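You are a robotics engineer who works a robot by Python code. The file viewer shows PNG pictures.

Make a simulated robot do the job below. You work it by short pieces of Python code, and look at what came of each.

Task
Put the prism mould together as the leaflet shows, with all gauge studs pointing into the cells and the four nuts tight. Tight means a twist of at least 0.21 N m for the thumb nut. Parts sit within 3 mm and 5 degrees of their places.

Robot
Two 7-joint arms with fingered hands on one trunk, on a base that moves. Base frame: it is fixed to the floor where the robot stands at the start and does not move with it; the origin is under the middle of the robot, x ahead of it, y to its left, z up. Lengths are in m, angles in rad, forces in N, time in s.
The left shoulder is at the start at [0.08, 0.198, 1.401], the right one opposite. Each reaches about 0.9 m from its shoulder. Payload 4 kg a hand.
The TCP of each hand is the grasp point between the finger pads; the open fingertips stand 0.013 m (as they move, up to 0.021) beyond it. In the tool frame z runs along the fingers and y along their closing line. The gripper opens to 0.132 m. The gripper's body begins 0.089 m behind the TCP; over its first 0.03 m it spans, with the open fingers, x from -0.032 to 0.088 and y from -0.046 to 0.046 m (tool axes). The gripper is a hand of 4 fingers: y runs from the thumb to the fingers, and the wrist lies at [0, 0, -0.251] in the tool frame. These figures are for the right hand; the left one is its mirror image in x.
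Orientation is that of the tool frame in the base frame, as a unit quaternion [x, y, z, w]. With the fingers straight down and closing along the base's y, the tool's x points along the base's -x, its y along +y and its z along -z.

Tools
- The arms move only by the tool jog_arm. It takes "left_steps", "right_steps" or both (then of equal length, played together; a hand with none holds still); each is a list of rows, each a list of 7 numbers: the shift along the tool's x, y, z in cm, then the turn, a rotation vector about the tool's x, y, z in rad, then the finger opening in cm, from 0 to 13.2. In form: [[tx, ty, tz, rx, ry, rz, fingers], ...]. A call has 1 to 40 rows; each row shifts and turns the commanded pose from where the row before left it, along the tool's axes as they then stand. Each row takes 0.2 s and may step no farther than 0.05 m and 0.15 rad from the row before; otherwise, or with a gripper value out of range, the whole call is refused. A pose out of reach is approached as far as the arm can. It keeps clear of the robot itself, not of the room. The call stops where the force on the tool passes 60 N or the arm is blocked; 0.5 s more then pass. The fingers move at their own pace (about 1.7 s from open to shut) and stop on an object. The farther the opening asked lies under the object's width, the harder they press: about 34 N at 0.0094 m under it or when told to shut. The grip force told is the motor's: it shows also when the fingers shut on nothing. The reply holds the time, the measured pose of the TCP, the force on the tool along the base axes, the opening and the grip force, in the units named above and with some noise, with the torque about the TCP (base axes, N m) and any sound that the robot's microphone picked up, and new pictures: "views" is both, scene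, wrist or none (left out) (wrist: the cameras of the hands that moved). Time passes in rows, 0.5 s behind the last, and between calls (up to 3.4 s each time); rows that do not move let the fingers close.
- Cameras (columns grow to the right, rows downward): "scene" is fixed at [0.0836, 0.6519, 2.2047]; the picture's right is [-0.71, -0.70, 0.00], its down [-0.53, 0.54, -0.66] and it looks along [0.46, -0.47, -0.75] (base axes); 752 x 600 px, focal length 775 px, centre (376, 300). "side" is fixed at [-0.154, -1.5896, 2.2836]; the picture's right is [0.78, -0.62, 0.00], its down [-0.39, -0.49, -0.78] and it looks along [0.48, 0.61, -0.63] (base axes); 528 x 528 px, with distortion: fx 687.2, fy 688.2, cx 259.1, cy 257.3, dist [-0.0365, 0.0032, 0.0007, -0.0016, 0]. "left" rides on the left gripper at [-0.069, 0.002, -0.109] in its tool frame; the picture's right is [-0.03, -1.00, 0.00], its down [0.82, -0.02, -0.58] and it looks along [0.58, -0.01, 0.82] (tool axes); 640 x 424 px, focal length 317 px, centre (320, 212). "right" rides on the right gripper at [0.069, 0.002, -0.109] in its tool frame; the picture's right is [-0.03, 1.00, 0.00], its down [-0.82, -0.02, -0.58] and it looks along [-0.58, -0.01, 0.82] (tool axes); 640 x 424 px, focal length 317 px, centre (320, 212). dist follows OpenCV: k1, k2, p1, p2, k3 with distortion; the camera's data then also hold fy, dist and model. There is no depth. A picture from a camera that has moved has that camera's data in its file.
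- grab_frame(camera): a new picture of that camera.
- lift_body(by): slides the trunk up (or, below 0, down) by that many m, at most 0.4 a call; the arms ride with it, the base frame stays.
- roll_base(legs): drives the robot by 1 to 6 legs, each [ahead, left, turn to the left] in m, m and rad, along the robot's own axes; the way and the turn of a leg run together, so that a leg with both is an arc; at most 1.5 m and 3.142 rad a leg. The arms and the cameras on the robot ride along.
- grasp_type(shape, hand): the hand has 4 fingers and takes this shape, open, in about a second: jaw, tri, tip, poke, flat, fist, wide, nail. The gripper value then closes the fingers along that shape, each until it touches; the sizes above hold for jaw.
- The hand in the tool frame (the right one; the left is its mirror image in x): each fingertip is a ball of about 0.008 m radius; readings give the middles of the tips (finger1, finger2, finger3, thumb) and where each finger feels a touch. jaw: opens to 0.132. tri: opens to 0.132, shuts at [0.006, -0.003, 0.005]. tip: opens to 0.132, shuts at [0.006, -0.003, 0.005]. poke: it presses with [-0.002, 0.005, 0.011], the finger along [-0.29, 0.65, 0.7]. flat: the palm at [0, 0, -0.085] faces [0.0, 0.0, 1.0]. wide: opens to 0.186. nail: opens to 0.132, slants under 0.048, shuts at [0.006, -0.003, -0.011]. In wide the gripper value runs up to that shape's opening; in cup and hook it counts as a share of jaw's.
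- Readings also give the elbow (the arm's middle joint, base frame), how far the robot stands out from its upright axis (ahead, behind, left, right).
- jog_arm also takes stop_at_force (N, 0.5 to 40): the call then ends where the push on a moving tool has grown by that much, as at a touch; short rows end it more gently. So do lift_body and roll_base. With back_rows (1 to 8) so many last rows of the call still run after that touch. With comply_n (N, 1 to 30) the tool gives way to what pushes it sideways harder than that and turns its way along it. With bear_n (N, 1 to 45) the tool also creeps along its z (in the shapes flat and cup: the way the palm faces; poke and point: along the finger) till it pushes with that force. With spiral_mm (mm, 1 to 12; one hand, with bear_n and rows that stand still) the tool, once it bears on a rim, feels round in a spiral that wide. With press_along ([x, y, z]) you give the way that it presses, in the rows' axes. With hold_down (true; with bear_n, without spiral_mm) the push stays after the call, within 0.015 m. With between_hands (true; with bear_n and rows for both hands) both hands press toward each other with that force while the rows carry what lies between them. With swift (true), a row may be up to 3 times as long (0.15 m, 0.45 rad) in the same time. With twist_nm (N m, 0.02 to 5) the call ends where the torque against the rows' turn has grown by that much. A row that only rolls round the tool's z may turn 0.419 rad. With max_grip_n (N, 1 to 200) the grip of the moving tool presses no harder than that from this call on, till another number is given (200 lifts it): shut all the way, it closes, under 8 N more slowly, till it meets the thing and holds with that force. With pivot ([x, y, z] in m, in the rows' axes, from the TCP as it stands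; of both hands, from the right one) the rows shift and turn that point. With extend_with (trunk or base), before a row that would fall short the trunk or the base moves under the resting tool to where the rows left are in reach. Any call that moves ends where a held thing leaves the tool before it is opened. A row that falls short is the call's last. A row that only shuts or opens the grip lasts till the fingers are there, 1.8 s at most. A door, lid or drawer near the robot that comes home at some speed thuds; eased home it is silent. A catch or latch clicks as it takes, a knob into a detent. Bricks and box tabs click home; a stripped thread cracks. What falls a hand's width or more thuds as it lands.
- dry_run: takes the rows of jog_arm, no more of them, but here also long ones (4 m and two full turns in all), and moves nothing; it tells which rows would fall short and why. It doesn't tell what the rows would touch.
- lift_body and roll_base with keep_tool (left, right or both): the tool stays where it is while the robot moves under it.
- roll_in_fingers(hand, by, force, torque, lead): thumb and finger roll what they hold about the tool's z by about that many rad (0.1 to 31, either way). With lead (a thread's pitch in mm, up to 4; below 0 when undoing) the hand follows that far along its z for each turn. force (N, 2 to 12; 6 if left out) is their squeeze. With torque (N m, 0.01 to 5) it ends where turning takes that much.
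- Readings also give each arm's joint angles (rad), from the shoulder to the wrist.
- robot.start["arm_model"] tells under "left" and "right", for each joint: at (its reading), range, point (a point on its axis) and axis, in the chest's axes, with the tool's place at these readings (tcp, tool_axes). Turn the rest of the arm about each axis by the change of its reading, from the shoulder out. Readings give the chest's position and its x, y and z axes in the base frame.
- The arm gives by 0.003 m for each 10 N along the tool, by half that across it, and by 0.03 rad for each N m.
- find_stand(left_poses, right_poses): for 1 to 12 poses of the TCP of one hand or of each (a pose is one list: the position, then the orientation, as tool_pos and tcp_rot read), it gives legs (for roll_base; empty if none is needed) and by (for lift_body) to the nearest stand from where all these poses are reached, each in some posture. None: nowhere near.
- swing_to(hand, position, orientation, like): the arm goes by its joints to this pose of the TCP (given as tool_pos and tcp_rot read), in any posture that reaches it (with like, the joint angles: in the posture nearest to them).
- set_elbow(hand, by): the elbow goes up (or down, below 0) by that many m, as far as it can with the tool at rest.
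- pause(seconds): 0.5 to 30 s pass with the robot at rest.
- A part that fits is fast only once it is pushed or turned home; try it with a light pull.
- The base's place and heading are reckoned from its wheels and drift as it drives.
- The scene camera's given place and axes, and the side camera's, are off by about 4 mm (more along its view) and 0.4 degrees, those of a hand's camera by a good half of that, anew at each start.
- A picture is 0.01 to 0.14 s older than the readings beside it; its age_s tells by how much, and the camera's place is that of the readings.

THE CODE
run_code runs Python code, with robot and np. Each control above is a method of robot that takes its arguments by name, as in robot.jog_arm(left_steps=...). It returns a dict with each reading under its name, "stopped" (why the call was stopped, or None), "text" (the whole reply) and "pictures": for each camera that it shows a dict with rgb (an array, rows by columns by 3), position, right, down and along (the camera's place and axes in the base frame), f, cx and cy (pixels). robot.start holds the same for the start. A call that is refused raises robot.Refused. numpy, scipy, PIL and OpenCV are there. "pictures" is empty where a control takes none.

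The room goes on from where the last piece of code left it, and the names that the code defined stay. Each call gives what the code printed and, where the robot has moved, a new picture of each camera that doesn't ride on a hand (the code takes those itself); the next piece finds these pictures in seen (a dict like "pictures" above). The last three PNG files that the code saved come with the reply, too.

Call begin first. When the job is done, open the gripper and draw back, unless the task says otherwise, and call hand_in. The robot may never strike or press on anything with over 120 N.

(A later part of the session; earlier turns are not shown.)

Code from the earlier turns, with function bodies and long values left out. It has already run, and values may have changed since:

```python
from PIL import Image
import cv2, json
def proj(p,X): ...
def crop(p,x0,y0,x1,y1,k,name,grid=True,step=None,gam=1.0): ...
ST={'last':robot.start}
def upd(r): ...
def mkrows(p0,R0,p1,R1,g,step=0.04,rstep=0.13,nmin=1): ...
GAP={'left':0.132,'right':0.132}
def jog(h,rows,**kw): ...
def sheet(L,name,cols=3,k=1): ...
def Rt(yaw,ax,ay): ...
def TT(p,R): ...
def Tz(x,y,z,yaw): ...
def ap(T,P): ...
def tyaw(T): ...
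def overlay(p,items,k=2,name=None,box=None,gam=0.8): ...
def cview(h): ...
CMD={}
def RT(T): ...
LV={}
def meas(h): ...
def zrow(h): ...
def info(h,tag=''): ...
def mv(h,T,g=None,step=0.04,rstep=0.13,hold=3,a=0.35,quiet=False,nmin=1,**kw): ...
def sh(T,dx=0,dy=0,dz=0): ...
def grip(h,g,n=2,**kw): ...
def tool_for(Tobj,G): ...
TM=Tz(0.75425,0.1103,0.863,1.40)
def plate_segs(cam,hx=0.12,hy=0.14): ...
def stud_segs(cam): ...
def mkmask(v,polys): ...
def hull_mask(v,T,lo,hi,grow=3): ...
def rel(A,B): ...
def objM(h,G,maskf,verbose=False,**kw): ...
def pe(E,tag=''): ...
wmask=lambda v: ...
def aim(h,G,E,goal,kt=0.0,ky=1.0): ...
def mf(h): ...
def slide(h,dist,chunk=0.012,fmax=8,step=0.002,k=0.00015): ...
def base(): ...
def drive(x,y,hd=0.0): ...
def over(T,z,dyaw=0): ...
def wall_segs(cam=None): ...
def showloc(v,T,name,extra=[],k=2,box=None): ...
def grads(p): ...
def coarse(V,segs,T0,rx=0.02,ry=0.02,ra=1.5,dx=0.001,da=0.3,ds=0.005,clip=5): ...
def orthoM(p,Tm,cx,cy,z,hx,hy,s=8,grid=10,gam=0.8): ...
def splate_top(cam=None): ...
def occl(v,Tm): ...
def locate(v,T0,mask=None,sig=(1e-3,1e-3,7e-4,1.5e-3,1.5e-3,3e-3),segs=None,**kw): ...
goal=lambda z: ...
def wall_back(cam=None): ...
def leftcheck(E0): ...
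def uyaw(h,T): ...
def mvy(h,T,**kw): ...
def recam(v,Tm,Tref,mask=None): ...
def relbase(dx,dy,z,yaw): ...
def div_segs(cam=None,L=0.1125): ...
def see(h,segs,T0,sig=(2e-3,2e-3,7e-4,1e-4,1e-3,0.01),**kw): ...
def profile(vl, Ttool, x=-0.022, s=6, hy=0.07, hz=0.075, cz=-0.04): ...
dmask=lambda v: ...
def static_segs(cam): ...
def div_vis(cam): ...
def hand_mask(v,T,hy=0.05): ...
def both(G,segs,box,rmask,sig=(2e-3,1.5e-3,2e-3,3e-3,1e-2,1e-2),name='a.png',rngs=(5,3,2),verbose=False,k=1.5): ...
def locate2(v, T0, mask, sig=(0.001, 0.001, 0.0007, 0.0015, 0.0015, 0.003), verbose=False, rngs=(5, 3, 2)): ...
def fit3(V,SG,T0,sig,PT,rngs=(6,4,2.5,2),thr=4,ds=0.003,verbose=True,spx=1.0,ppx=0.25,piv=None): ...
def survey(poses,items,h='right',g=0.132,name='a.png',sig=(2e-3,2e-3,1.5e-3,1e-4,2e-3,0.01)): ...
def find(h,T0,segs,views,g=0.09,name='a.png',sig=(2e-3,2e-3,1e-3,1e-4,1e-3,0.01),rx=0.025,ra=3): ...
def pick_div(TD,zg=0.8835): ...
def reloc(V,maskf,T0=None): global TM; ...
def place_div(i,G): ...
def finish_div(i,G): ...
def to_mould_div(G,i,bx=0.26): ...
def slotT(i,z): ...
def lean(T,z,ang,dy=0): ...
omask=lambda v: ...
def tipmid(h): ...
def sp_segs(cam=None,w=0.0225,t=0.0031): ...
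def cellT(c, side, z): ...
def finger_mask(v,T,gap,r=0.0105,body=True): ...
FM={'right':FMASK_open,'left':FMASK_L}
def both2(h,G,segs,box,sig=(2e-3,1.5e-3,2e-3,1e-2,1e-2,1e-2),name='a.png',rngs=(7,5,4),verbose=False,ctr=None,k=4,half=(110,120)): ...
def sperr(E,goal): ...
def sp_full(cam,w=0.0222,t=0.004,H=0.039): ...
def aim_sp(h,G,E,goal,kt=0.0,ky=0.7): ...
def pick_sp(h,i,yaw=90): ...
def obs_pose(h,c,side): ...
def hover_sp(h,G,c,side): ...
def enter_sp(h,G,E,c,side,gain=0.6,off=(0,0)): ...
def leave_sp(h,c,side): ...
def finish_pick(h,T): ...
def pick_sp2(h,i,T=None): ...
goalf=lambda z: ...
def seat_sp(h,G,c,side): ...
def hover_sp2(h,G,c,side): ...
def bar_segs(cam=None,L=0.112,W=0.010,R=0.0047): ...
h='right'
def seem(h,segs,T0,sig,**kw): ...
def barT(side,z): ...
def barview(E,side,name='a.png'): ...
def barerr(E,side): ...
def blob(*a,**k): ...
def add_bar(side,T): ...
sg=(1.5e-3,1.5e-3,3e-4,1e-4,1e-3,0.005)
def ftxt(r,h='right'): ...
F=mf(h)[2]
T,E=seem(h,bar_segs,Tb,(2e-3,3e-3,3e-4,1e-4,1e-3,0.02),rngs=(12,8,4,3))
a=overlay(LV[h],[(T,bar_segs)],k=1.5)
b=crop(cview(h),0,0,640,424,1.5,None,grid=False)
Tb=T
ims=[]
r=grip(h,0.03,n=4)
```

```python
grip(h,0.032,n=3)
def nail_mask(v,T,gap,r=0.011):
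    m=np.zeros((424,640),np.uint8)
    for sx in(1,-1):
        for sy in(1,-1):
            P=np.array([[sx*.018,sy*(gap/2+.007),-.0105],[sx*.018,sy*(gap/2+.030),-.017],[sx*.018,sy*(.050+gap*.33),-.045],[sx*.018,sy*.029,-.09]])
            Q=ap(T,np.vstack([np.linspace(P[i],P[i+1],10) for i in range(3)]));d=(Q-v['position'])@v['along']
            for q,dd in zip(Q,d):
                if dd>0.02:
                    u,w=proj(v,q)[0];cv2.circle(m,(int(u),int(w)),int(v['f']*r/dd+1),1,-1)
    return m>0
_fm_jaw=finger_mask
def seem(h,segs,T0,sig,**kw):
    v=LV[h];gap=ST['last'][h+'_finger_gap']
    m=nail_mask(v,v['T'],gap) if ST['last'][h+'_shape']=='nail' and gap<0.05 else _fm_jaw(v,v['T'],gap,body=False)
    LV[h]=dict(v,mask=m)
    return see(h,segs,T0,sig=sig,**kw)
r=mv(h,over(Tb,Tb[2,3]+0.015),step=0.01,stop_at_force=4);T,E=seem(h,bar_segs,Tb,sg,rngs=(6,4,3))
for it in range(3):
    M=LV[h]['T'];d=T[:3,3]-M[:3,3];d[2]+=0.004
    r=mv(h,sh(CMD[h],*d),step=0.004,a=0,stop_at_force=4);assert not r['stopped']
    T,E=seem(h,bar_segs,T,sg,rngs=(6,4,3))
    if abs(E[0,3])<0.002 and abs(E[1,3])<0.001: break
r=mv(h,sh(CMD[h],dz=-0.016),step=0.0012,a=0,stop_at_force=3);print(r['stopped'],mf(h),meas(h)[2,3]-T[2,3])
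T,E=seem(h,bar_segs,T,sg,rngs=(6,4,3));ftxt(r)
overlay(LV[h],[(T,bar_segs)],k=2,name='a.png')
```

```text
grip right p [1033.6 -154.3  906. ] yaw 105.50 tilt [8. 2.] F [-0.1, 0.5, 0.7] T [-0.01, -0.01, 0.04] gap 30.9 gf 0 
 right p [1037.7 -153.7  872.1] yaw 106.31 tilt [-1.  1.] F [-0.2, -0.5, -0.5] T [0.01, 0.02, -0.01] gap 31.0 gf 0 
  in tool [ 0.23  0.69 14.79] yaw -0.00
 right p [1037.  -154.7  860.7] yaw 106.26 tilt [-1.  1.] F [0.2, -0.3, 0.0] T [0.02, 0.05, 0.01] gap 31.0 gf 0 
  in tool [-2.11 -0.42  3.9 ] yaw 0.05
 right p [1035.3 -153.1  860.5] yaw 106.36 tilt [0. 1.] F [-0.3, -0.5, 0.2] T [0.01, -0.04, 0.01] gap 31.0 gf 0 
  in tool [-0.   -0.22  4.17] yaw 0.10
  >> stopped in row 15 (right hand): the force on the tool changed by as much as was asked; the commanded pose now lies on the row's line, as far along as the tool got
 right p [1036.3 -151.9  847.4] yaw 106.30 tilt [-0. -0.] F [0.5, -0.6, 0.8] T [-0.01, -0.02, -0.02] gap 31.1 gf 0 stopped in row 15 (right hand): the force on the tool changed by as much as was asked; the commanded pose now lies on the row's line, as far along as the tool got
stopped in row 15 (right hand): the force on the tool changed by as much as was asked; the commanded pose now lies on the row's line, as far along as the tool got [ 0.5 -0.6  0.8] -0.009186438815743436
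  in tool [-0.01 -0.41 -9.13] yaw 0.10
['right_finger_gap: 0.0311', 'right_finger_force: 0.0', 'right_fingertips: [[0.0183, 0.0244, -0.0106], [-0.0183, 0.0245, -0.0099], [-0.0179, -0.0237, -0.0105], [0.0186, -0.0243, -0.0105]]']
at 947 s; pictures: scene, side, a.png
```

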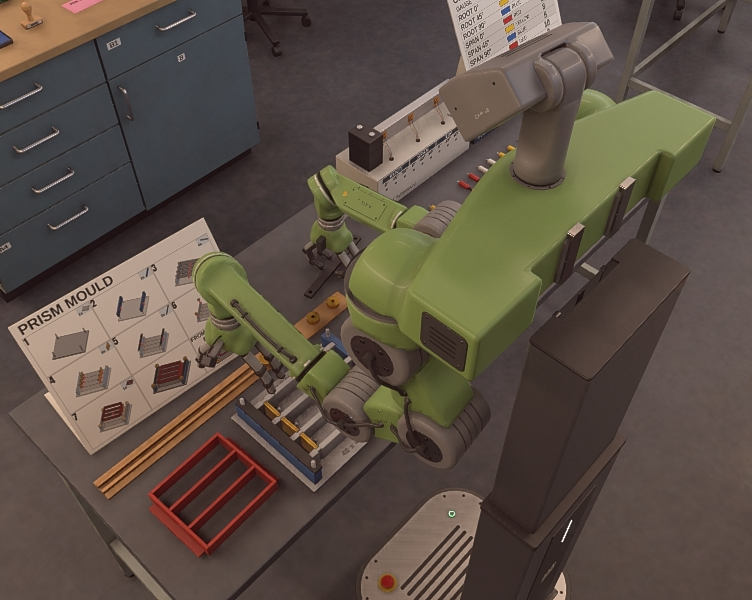

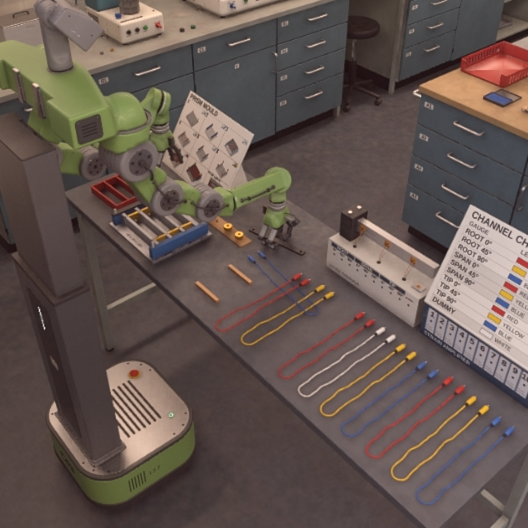

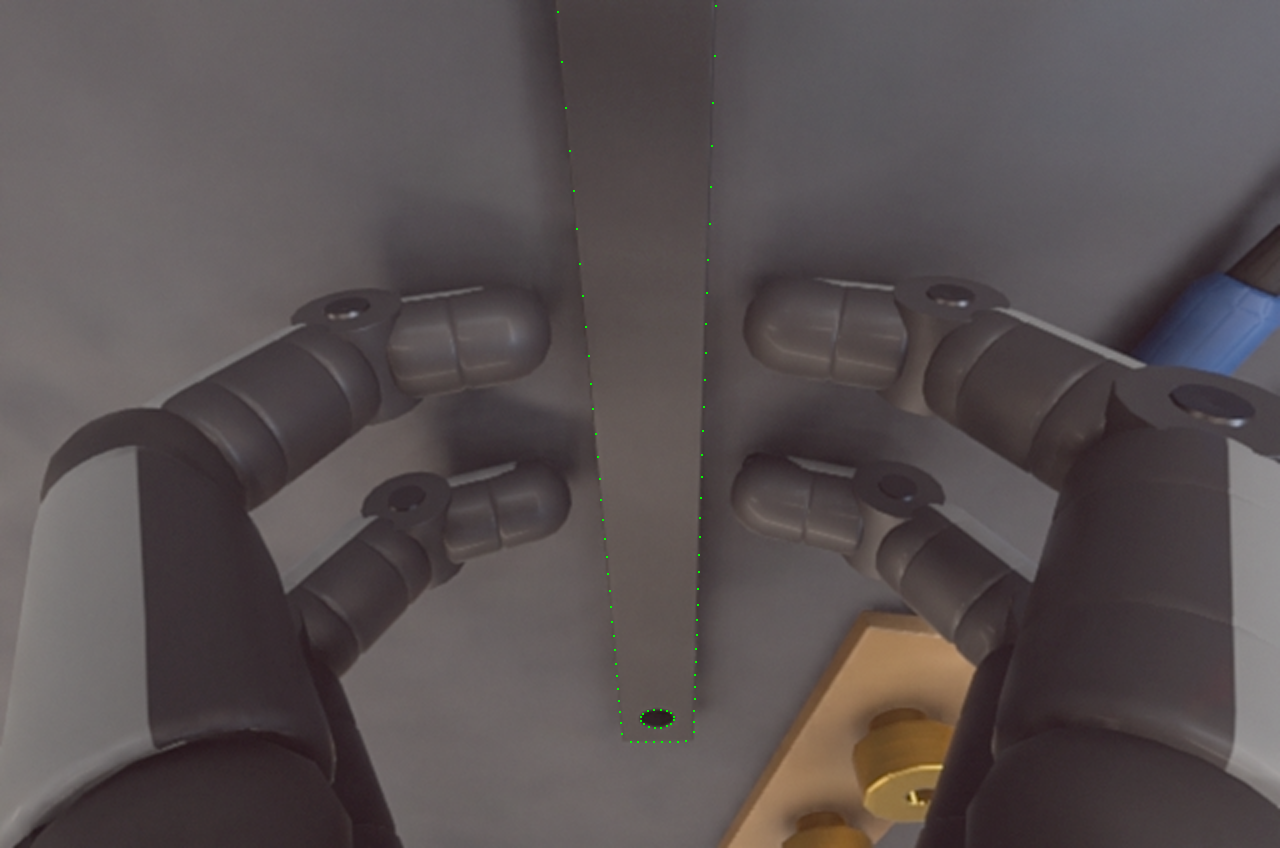

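```python
r=jog(h,[zrow(h)]*4,bear_n=3);CMD[h]=meas(h);info(h);print(mf(h));ftxt(r)
GAP[h]=0.0
r=jog(h,[zrow(h)]*8,bear_n=3,max_grip_n=7);CMD[h]=meas(h);info(h);print(mf(h));ftxt(r)
T,G=seem(h,bar_segs,T,(1e-3,1.5e-3,7e-4,0.02,3e-3,0.01),rngs=(6,4,3))
overlay(LV[h],[(T,bar_segs)],k=2,name='a.png')
```

```text
right p [1036.8 -152.   847.3] yaw 106.30 tilt [ 0. -0.] F [-0.5, -0.3, 3.4] T [0.0, 0.0, 0.02] gap 31.7 gf 0 
[-0.59  0.31  2.89]
['right_finger_gap: 0.0317', 'right_finger_force: 0.1', 'right_fingertips: [[0.0183, 0.0244, -0.0106], [-0.0183, 0.0245, -0.0099], [-0.0179, -0.0237, -0.0105], [0.0186, -0.0243, -0.0105]]', 'right_touch: [[0.0188, 0.0187, -0.0027], [-0.0182, 0.0186, -0.0027], [-0.0183, -0.0193, -0.003], -]']
 right p [1037.6 -151.9  845.8] yaw 106.34 tilt [-0.  2.] F [-1.1, 0.6, 3.0] T [0.02, -0.05, -0.02] gap 17.5 gf 7 
[-0.43  0.14  2.62]
['right_finger_gap: 0.0175', 'right_finger_force: 6.9', 'right_fingertips: [[0.0174, 0.0149, -0.0113], [-0.0179, 0.0151, -0.0127], [-0.0179, -0.0169, -0.0105], [0.0181, -0.0169, -0.0123]]', 'right_touch: [[0.0179, 0.0099, -0.01], [-0.0181, 0.0099, -0.0106], [-0.0172, -0.0121, -0.0093], [0.0178, -0.0113, -0.0107]]']
  in tool [ -0.38  -0.8  -10.11] yaw 0.46
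at 950 s; pictures: scene, side, a.png
```

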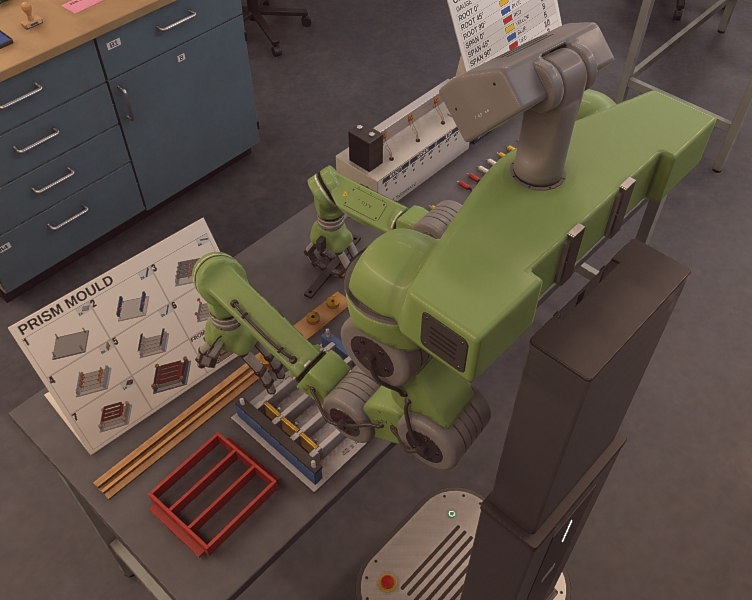

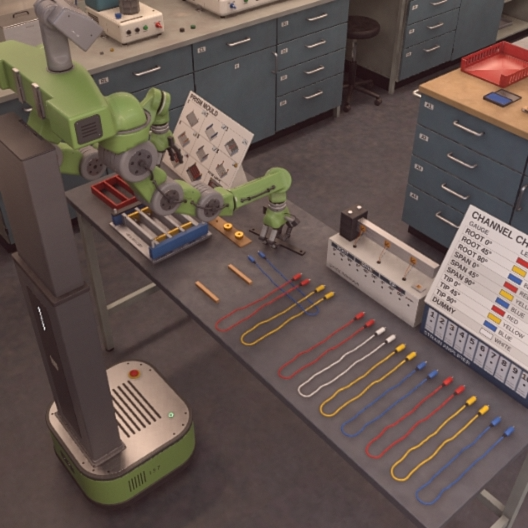

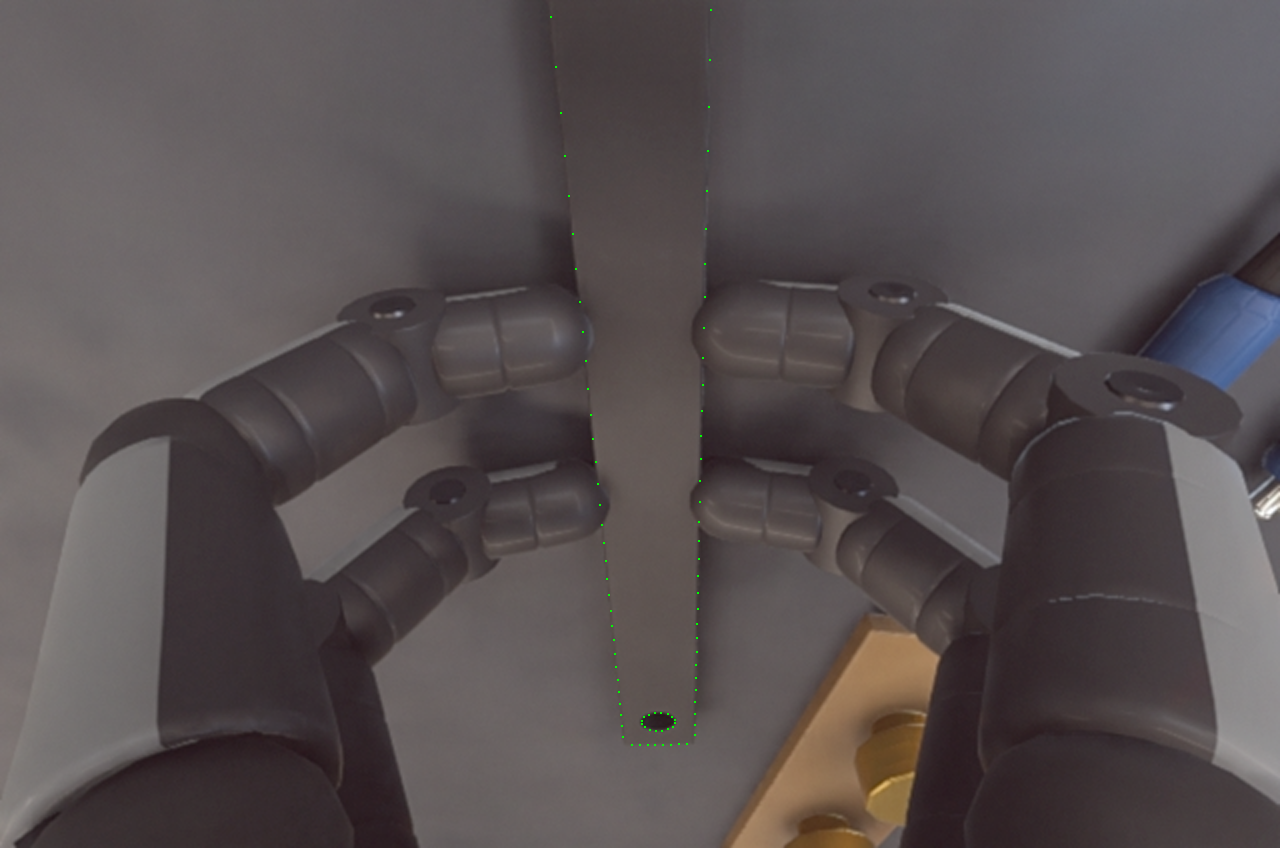

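```python
r=mv(h,sh(CMD[h],dz=0.007),step=0.002,a=0,hold=5);print(mf(h));ftxt(r)
T,G=seem(h,bar_segs,LV[h]['T']@G,(1e-3,1.5e-3,2e-3,0.02,1e-2,0.01),rngs=(6,4,3));pe(G,'G')
overlay(LV[h],[(T,bar_segs)],k=2,name='a.png')
```

```text
right p [1037.  -152.3  850.9] yaw 106.35 tilt [-1.  1.] F [-0.2, 0.0, -2.6] T [0.01, -0.02, 0.03] gap 16.7 gf 7 
[-0.14 -0.05 -2.66]
['right_finger_gap: 0.0167', 'right_finger_force: 7.3', 'right_fingertips: [[0.0175, 0.0148, -0.0107], [-0.0176, 0.0142, -0.0114], [-0.0179, -0.0169, -0.0105], [0.018, -0.0167, -0.012]]', 'right_touch: [[0.0176, 0.0095, -0.011], [-0.0184, 0.0097, -0.0111], [-0.0176, -0.0102, -0.011], [0.0188, -0.0115, -0.0106]]']
  in tool [-0.79 -0.89 -9.14] yaw 0.89
G [-0.79 -0.89 -9.14] [  1.4  179.81  -0.51]
at 952 s; pictures: scene, side, a.png
```

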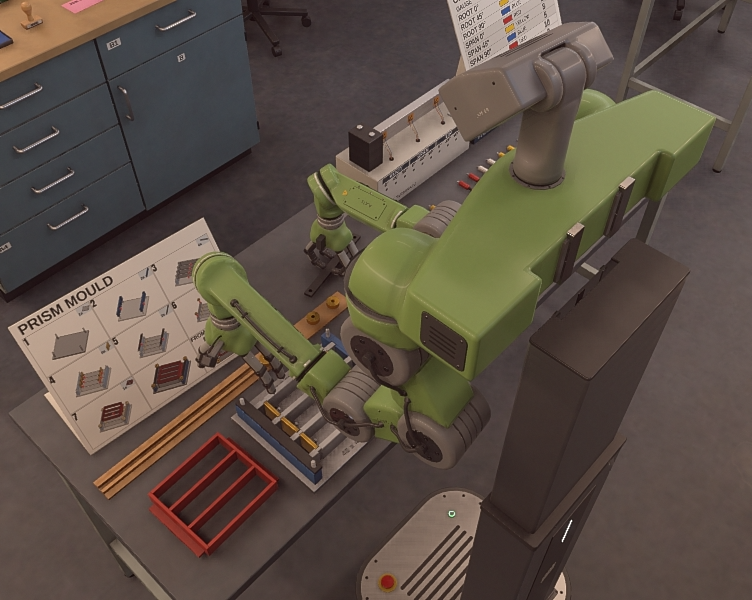

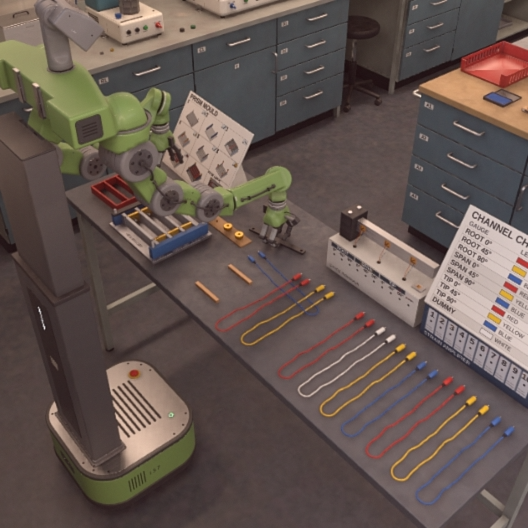

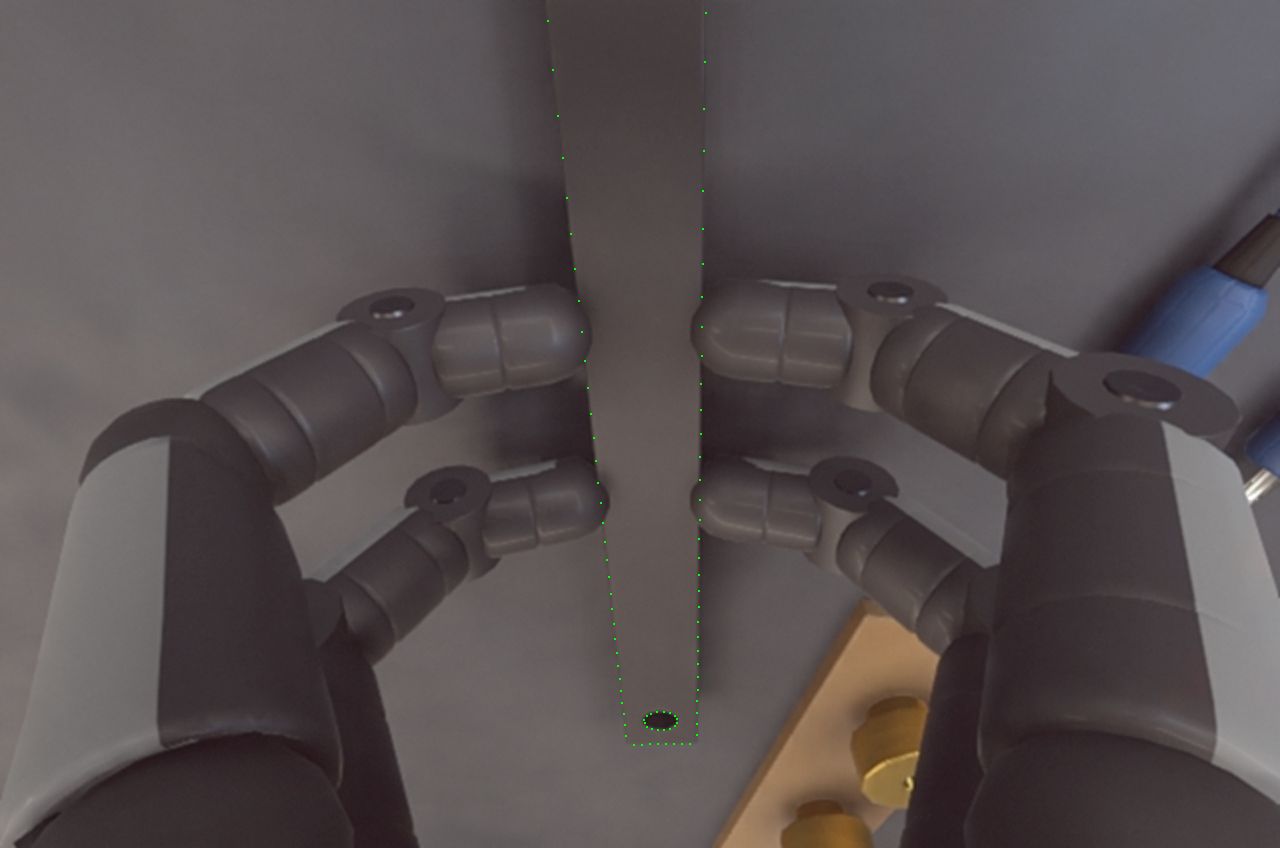

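```python
def chk():
    global G
    T,G=seem(h,bar_segs,LV[h]['T']@G,(1e-3,1.5e-3,2e-3,0.02,1e-2,0.01),rngs=(6,4,3));pe(G,'G');ftxt(ST['last'])
    return T
upd(robot.pause(seconds=4));meas(h);chk()
r=jog(h,[zrow(h)]*5,max_grip_n=11);meas(h);info(h);print(mf(h));chk()
upd(robot.pause(seconds=4));meas(h);T=chk()
overlay(LV[h],[(T,bar_segs)],k=2,name='a.png')
```

```text
in tool [-0.99 -0.74 -8.53] yaw 1.26
G [-0.99 -0.74 -8.53] [  -1.99 -179.97    0.33]
['right_finger_gap: 0.0163', 'right_finger_force: 6.6', 'right_fingertips: [[0.0175, 0.0148, -0.0107], [-0.0183, 0.016, -0.0107], [-0.0179, -0.0169, -0.0105], [0.018, -0.0167, -0.012]]', 'right_touch: [[0.0178, 0.0092, -0.0112], [-0.0189, 0.0101, -0.0112], [-0.0188, -0.0103, -0.0106], [0.0189, -0.0114, -0.0108]]']
 right p [1037.  -152.3  850.8] yaw 106.35 tilt [-1.  1.] F [0.4, -0.1, -1.9] T [0.04, 0.0, -0.01] gap 15.6 gf 11 
[ 0.    0.02 -2.49]
  in tool [-1.45 -0.71 -9.01] yaw 1.06
G [-1.45 -0.71 -9.01] [  1.66 179.64  -0.45]
['right_finger_gap: 0.0156', 'right_finger_force: 11.1', 'right_fingertips: [[0.0175, 0.0148, -0.0107], [-0.018, 0.0156, -0.011], [-0.0179, -0.0169, -0.0105], [0.0175, -0.0162, -0.0107]]', 'right_touch: [[0.0178, 0.0088, -0.0104], [-0.0193, 0.0094, -0.0112], [-0.0179, -0.0105, -0.0098], [0.0183, -0.0101, -0.0111]]']
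  in tool [-1.62 -0.62 -8.84] yaw 0.93
G [-1.62 -0.62 -8.84] [  1.46 179.8   -0.39]
['right_finger_gap: 0.0155', 'right_finger_force: 10.8', 'right_fingertips: [[0.0175, 0.0148, -0.0107], [-0.018, 0.0156, -0.011], [-0.0179, -0.0169, -0.0105], [0.0176, -0.016, -0.0126]]', 'right_touch: [[0.0172, 0.0091, -0.0111], [-0.0189, 0.0106, -0.0115], [-0.0182, -0.0098, -0.0101], [0.0195, -0.0109, -0.0111]]']
at 961 s; pictures: scene, side, a.png
```

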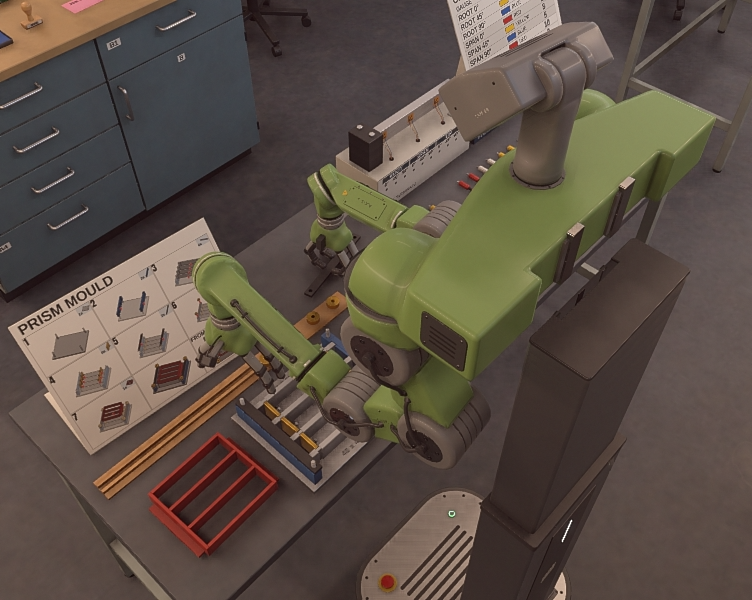

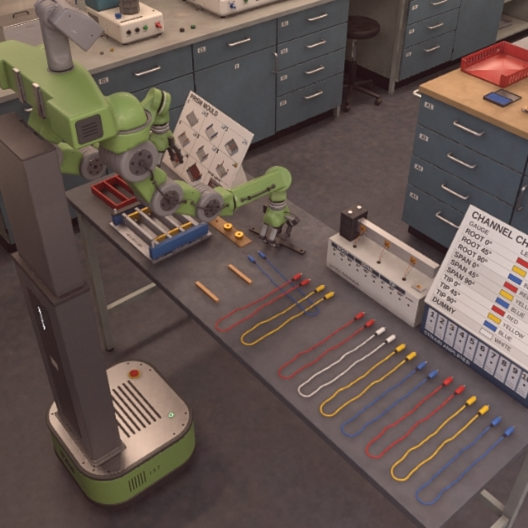

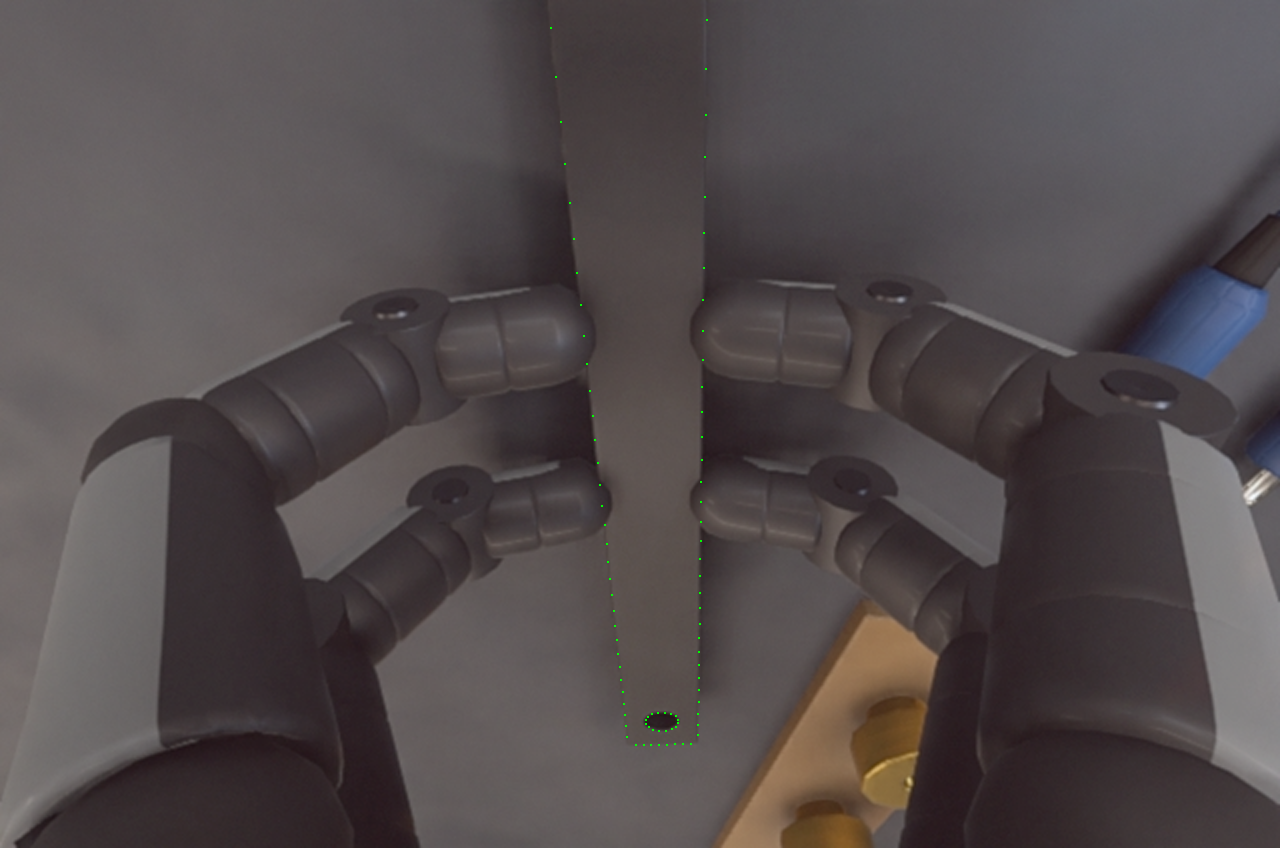

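```python
Tst=TM@Tz(-0.018,-0.3283,0.0055,-5.3)@Tz(0.027,-0.015,0,0)
Tc=LV[h]['T']@G
def Tzw(T,z,yaw=None): return Tz(T[0,3],T[1,3],z,tyaw(T) if yaw is None else yaw)
zc=TM[2,3]+0.017
G0=G.copy();G0[:3,:3]=np.linalg.inv(CMD[h][:3,:3])@Tzw(Tc,0)[:3,:3]
P=[tool_for(Tzw(Tc,zc),G0),tool_for(Tzw(Tc,zc,tyaw(Tst)),G0),tool_for(Tzw(Tst,zc),G0)]
rows=[];C=CMD[h]
for T_ in P: rows+=mkrows(C[:3,3],RT(C),T_[:3,3],RT(T_),0.0,0.04,0.13,1);C=T_
print(len(rows),robot.dry_run(right_steps=rows)['text'][:600])
r=mv(h,P[0],step=0.004,hold=1);assert not r['stopped']
r=mv(h,P[1],rstep=0.07,hold=1);assert not r['stopped']
r=mv(h,P[2],step=0.012,hold=4);assert not r['stopped'];print(mf(h))
T=chk()
overlay(LV[h],[(T,bar_segs)],k=2,name='a.png')
```

```text
23 every row is in reach
right fingertips at the last pose, as now bent (base frame): [[0.758, -0.197, 0.881], [0.794, -0.199, 0.881], [0.792, -0.229, 0.881], [0.756, -0.228, 0.882]]
 right p [1034.5 -152.   868.8] yaw 106.35 tilt [0. 1.] F [0.0, 0.5, -2.0] T [0.02, 0.02, -0.01] gap 15.5 gf 11 
 right p [1035.2 -149.5  870.2] yaw -2.73 tilt [4. 0.] F [-0.2, -0.1, -1.5] T [0.02, 0.0, -0.01] gap 15.8 gf 11 
 right p [ 775.9 -211.2  869.7] yaw -2.57 tilt [ 3. -2.] F [-0.6, -0.2, -2.6] T [-0.03, -0.02, -0.02] gap 15.8 gf 12 
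[ 0.18  0.05 -2.98]
  in tool [-1.72 -0.92 -9.21] yaw 1.30
G [-1.72 -0.92 -9.21] [  2.03 179.1   -0.49]
['right_finger_gap: 0.0158', 'right_finger_force: 11.5', 'right_fingertips: [[0.0171, 0.0138, -0.0109], [-0.018, 0.0156, -0.011], [-0.0179, -0.0169, -0.0105], [0.0184, -0.0166, -0.0112]]', 'right_touch: [[0.0172, 0.0094, -0.0095], [-0.0194, 0.01, -0.0095], [-0.0188, -0.0095, -0.0096], [0.0188, -0.0106, -0.0103]]']
at 974 s; pictures: scene, side, a.png
```

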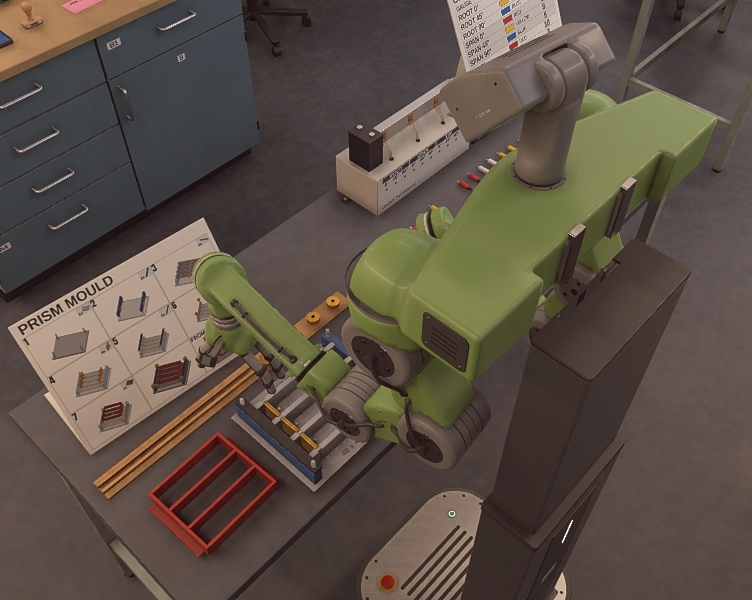

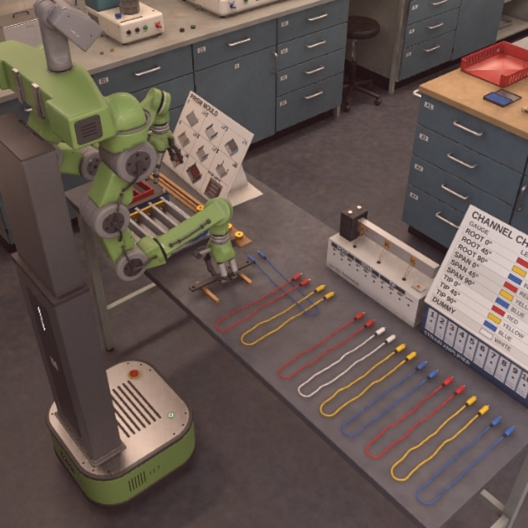

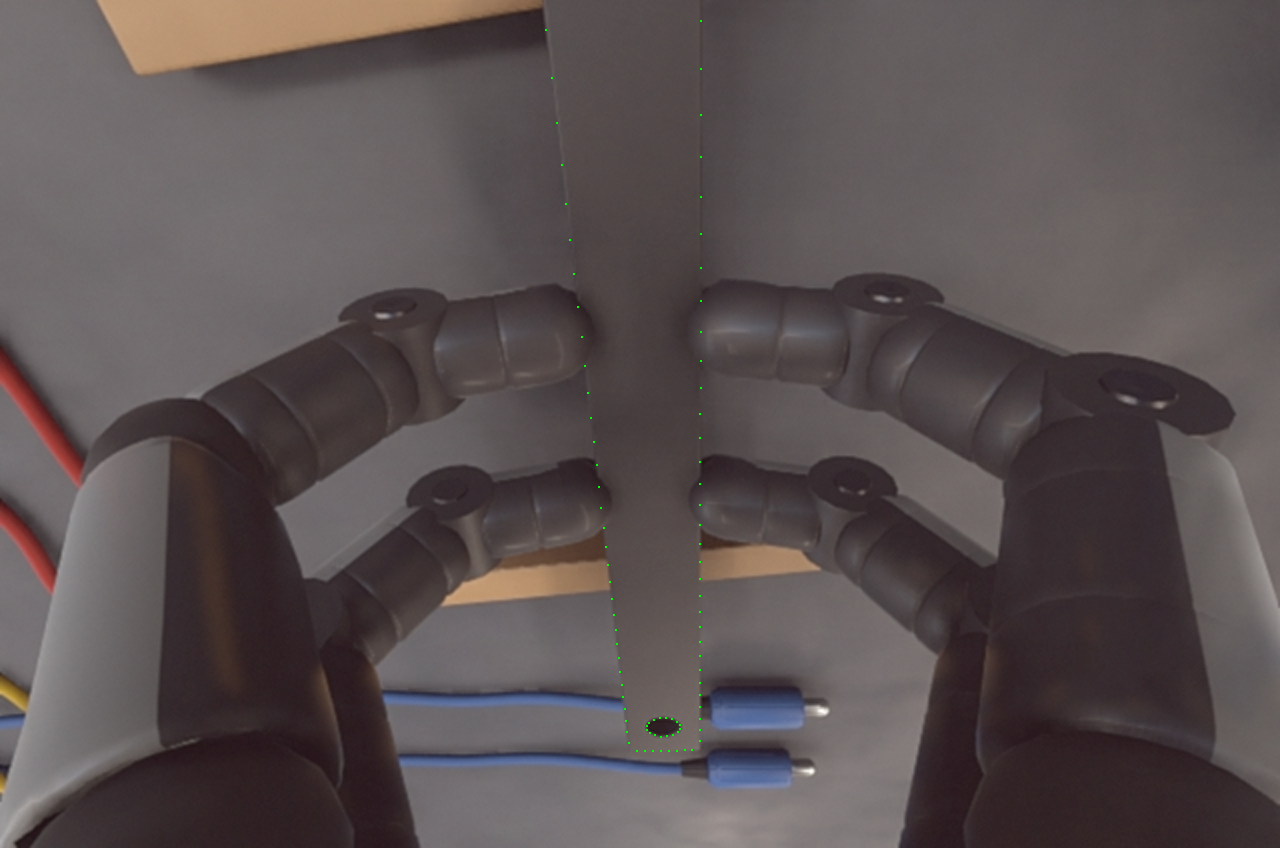

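```python
r=mv(h,sh(CMD[h],dz=-0.018),step=0.0015,a=0,stop_at_force=3);print(r['stopped'],mf(h))
r=mv(h,sh(CMD[h],dz=-0.001),step=0.001,a=0);print(mf(h))
Tb=chk();print(Tb[2,3]-TM[2,3])
grip(h,0.024,n=2);grip(h,0.04,n=3)
mv(h,sh(CMD[h],dz=0.06),step=0.012,quiet=True)
r=upd(robot.grasp_type(shape='jaw',hand='right'));GAP[h]=0.045
r=jog(h,[zrow(h)]*4,max_grip_n=200);meas(h);info(h)
Tb=Tzw(Tb,TM[2,3]+0.0055)
T,E=seem(h,bar_segs,Tb,(2e-3,2e-3,5e-4,1e-4,1e-3,0.01),rngs=(8,5,3))
overlay(LV[h],[(T,bar_segs)],k=1.5,name='a.png')
```

```text
>> stopped in row 10 (right hand): the force on the tool changed by as much as was asked; the commanded pose now lies on the row's line, as far along as the tool got
 right p [ 776.7 -211.7  859.9] yaw -2.58 tilt [ 2. -1.] F [-0.4, 0.1, -2.1] T [0.0, 0.05, 0.0] gap 16.2 gf 11 stopped in row 10 (right hand): the force on the tool changed by as much as was asked; the commanded pose now lies on the row's line, as far along as the tool got
stopped in row 10 (right hand): the force on the tool changed by as much as was asked; the commanded pose now lies on the row's line, as far along as the tool got [-0.4  0.1 -2.1]
 right p [ 776.8 -212.2  859.5] yaw -2.58 tilt [ 3. -1.] F [-0.6, 1.3, 1.2] T [0.02, 0.04, 0.03] gap 16.2 gf 11 
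[-0.28  0.63  1.18]
  in tool [-1.21 -0.92 -8.82] yaw 1.25
G [-1.21 -0.92 -8.82] [  -1.97 -179.85    0.42]
['right_finger_gap: 0.0162', 'right_finger_force: 10.6', 'right_fingertips: [[0.018, 0.0149, -0.0112], [-0.018, 0.0156, -0.011], [-0.0179, -0.0169, -0.0105], [0.0191, -0.0162, -0.0119]]', 'right_touch: [[0.0178, 0.0092, -0.0085], [-0.0185, 0.0102, -0.0098], [-0.017, -0.0097, -0.01], [0.0187, -0.0113, -0.0107]]']
0.005862198973790256
grip right p [ 776.6 -213.1  859.5] yaw -2.53 tilt [3. 0.] F [0.1, -0.7, -0.7] T [-0.02, -0.02, -0.02] gap 23.2 gf 0 
grip right p [ 776.6 -213.1  859.5] yaw -2.53 tilt [3. 0.] F [-0.5, -0.6, -0.8] T [-0.01, 0.02, 0.03] gap 37.5 gf 0 
 right p [ 776.3 -210.2  917.8] yaw -2.58 tilt [ 3. -1.] F [0.9, 0.2, 0.5] T [0.03, -0.01, 0.02] gap 45.0 gf 0 
  in tool [-0.59 -3.15 49.87] yaw 1.20
at 987 s; pictures: scene, side, a.png
```

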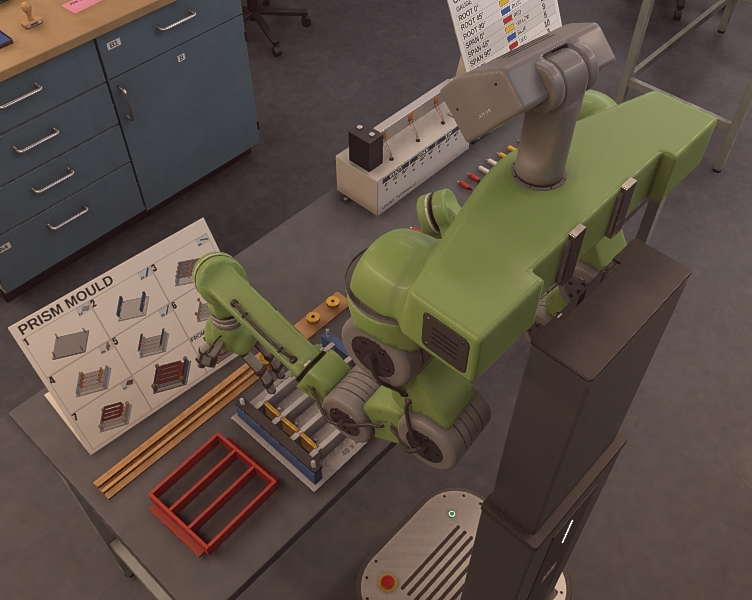

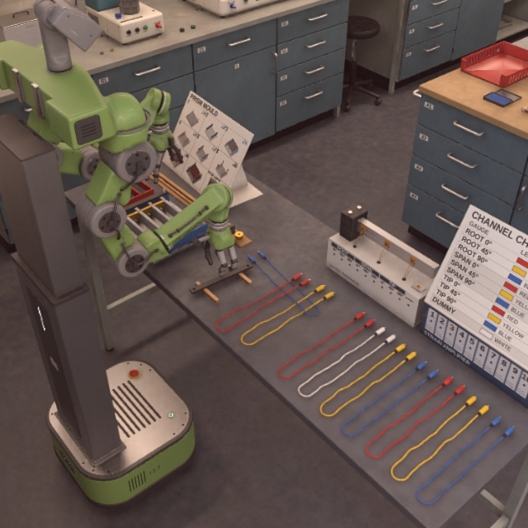

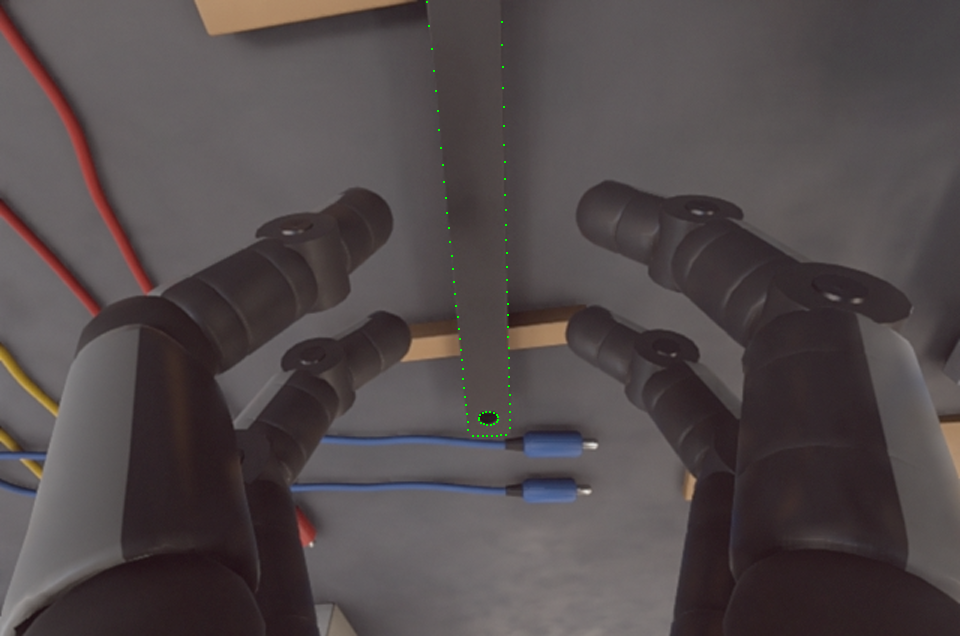

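```python
sg=(1.5e-3,1.5e-3,3e-4,1e-4,1e-3,0.005)
r=mv(h,over(T,T[2,3]+0.018),step=0.01,stop_at_force=4);T,E=seem(h,bar_segs,T,sg,rngs=(6,4,3))
for it in range(4):
    M=LV[h]['T'];d=T[:3,3]-M[:3,3];d[2]+=0.0012
    r=mv(h,sh(CMD[h],*d),step=0.004,a=0,stop_at_force=4);assert not r['stopped']
    T,E=seem(h,bar_segs,T,sg,rngs=(6,4,3))
    if abs(E[0,3])<0.002 and abs(E[1,3])<0.001 and 0.0<E[2,3]<0.0022: break
else: raise RuntimeError('not centred')
grip(h,0.028,n=2);r=grip(h,0.0,n=3);ftxt(r)
T,G=seem(h,bar_segs,T,(1e-3,1.5e-3,5e-4,0.01,3e-3,0.01),rngs=(6,4,3))
r=mv(h,sh(CMD[h],dz=0.015),step=0.004,hold=4,stop_at_force=8);print(mf(h))
T,G=seem(h,bar_segs,LV[h]['T']@G,(1e-3,1.5e-3,7e-4,0.01,5e-3,0.01),rngs=(6,4,3));pe(G,'G')
overlay(LV[h],[(T,bar_segs)],k=1.5,name='a.png')
```

```text
right p [ 778.  -214.3  884. ] yaw -1.61 tilt [-1. -2.] F [-0.1, 0.1, 0.0] T [0.04, 0.01, 0.01] gap 45.0 gf 0 
  in tool [ 1.99  0.27 16.46] yaw 0.19
 right p [ 775.9 -214.5  868.2] yaw -1.64 tilt [-1. -0.] F [0.2, 0.1, -0.7] T [-0.01, 0.0, -0.03] gap 45.0 gf 0 
  in tool [ 1.24 -0.01  0.18] yaw 0.20
grip right p [ 775.9 -214.7  868.2] yaw -1.63 tilt [-1. -1.] F [-0.1, -0.4, 0.9] T [0.01, 0.0, -0.01] gap 27.6 gf 0 
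grip right p [ 776.1 -214.1  868.1] yaw -1.63 tilt [-1. -1.] F [-0.2, -0.2, -0.2] T [-0.03, 0.02, -0.01] gap 16.3 gf 34 
['right_finger_gap: 0.0163', 'right_finger_force: 34.5', 'right_fingertips: [[0.0178, 0.0146, 0.0054], [-0.0173, 0.0147, 0.0048], [-0.0181, -0.0145, 0.0036], [0.0179, -0.0143, 0.0045]]', 'right_touch: [[0.0187, 0.0111, 0.0047], [-0.0179, 0.011, 0.005], [-0.0184, -0.0088, 0.0041], [0.0174, -0.0085, 0.0048]]']
  in tool [-0.22  0.34 -0.33] yaw -0.07
 right p [ 775.1 -213.2  884.8] yaw -1.63 tilt [ 0. -1.] F [-0.3, 0.5, -2.5] T [0.0, -0.02, 0.0] gap 16.3 gf 34 
[-0.1   0.04 -2.64]
  in tool [-0.28  0.47 -0.41] yaw -0.14
G [-0.28  0.47 -0.41] [ -0.23 179.76   0.07]
at 996 s; pictures: scene, side, a.png
```

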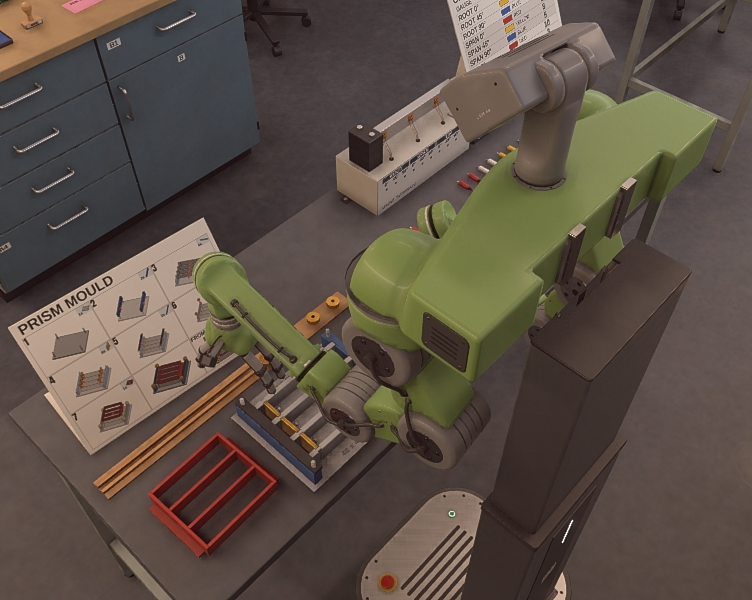

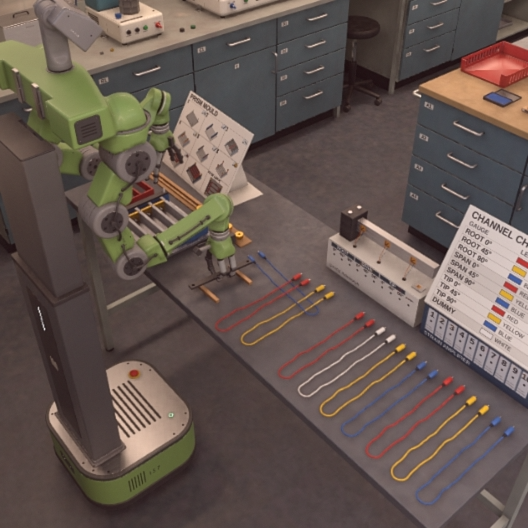

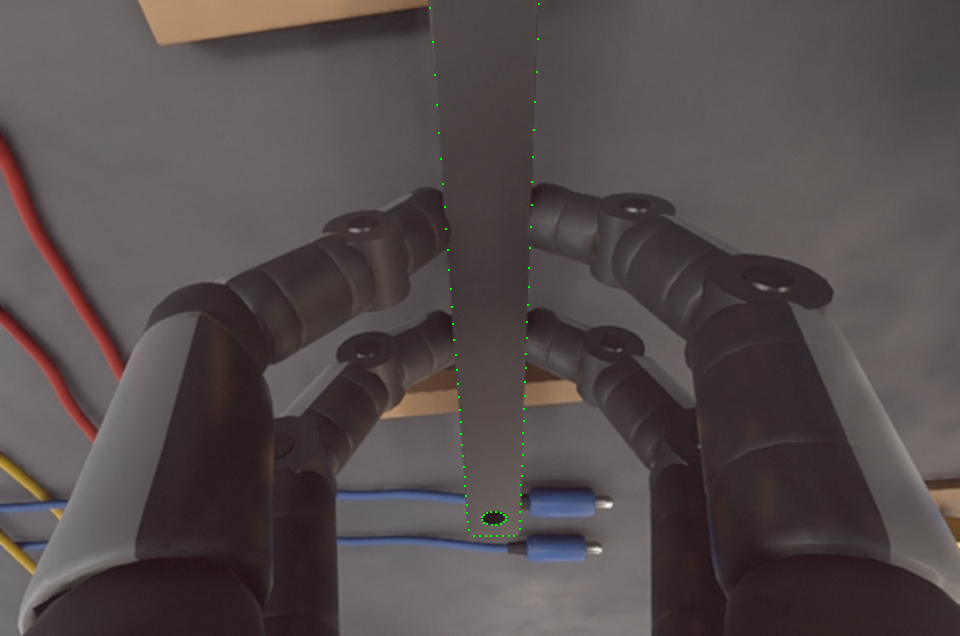

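```python
mv(h,[sh(CMD[h],dz=0.03),sh(CMD[h],0.07,0,0.10)],step=0.025,quiet=True)
drive(0.325,0.08,0.064)
mv('left',TM@TT([0.0,0.14,0.15],Rt(90,-12,0)),hold=4,quiet=True)
v=LV['left'];Tm=locate2(v,TM,FM['left'],sig=(4e-3,4e-3,1e-3,2e-3,2e-3,1e-2),verbose=True,rngs=(9,6,4,3))
overlay(v,[(Tm,static_segs)],k=1.5,name='a.png');pe(np.linalg.inv(TM)@Tm,'dTM')
```

```text
drive [0.3274 0.0881 0.061 ] None []
 right p [ 749.3 -109.2  986.9] yaw -1.46 tilt [ 1. -1.] F [-0.1, 1.1, -2.8] T [-0.01, -0.02, 0.0] gap 16.4 gf 34 
 left p [ 747.9  345.7 1014.1] yaw 113.84 tilt [-1. -6.] F [0.3, -1.2, -0.8] T [0.02, 0.04, -0.02] gap 130.7 gf 0 
  fit: n 845 pts 1 inl 621 med 0.27 dx mm [ 1.26 -0.69  0.21] deg [-0.03 -0.06 -0.05] sd [0.29 0.15 0.26 0.04 0.05 0.03]
dTM [ 1.29 -0.82  0.33] [-0.03 -0.06 -0.05]
at 1004 s; pictures: scene, side, a.png
```

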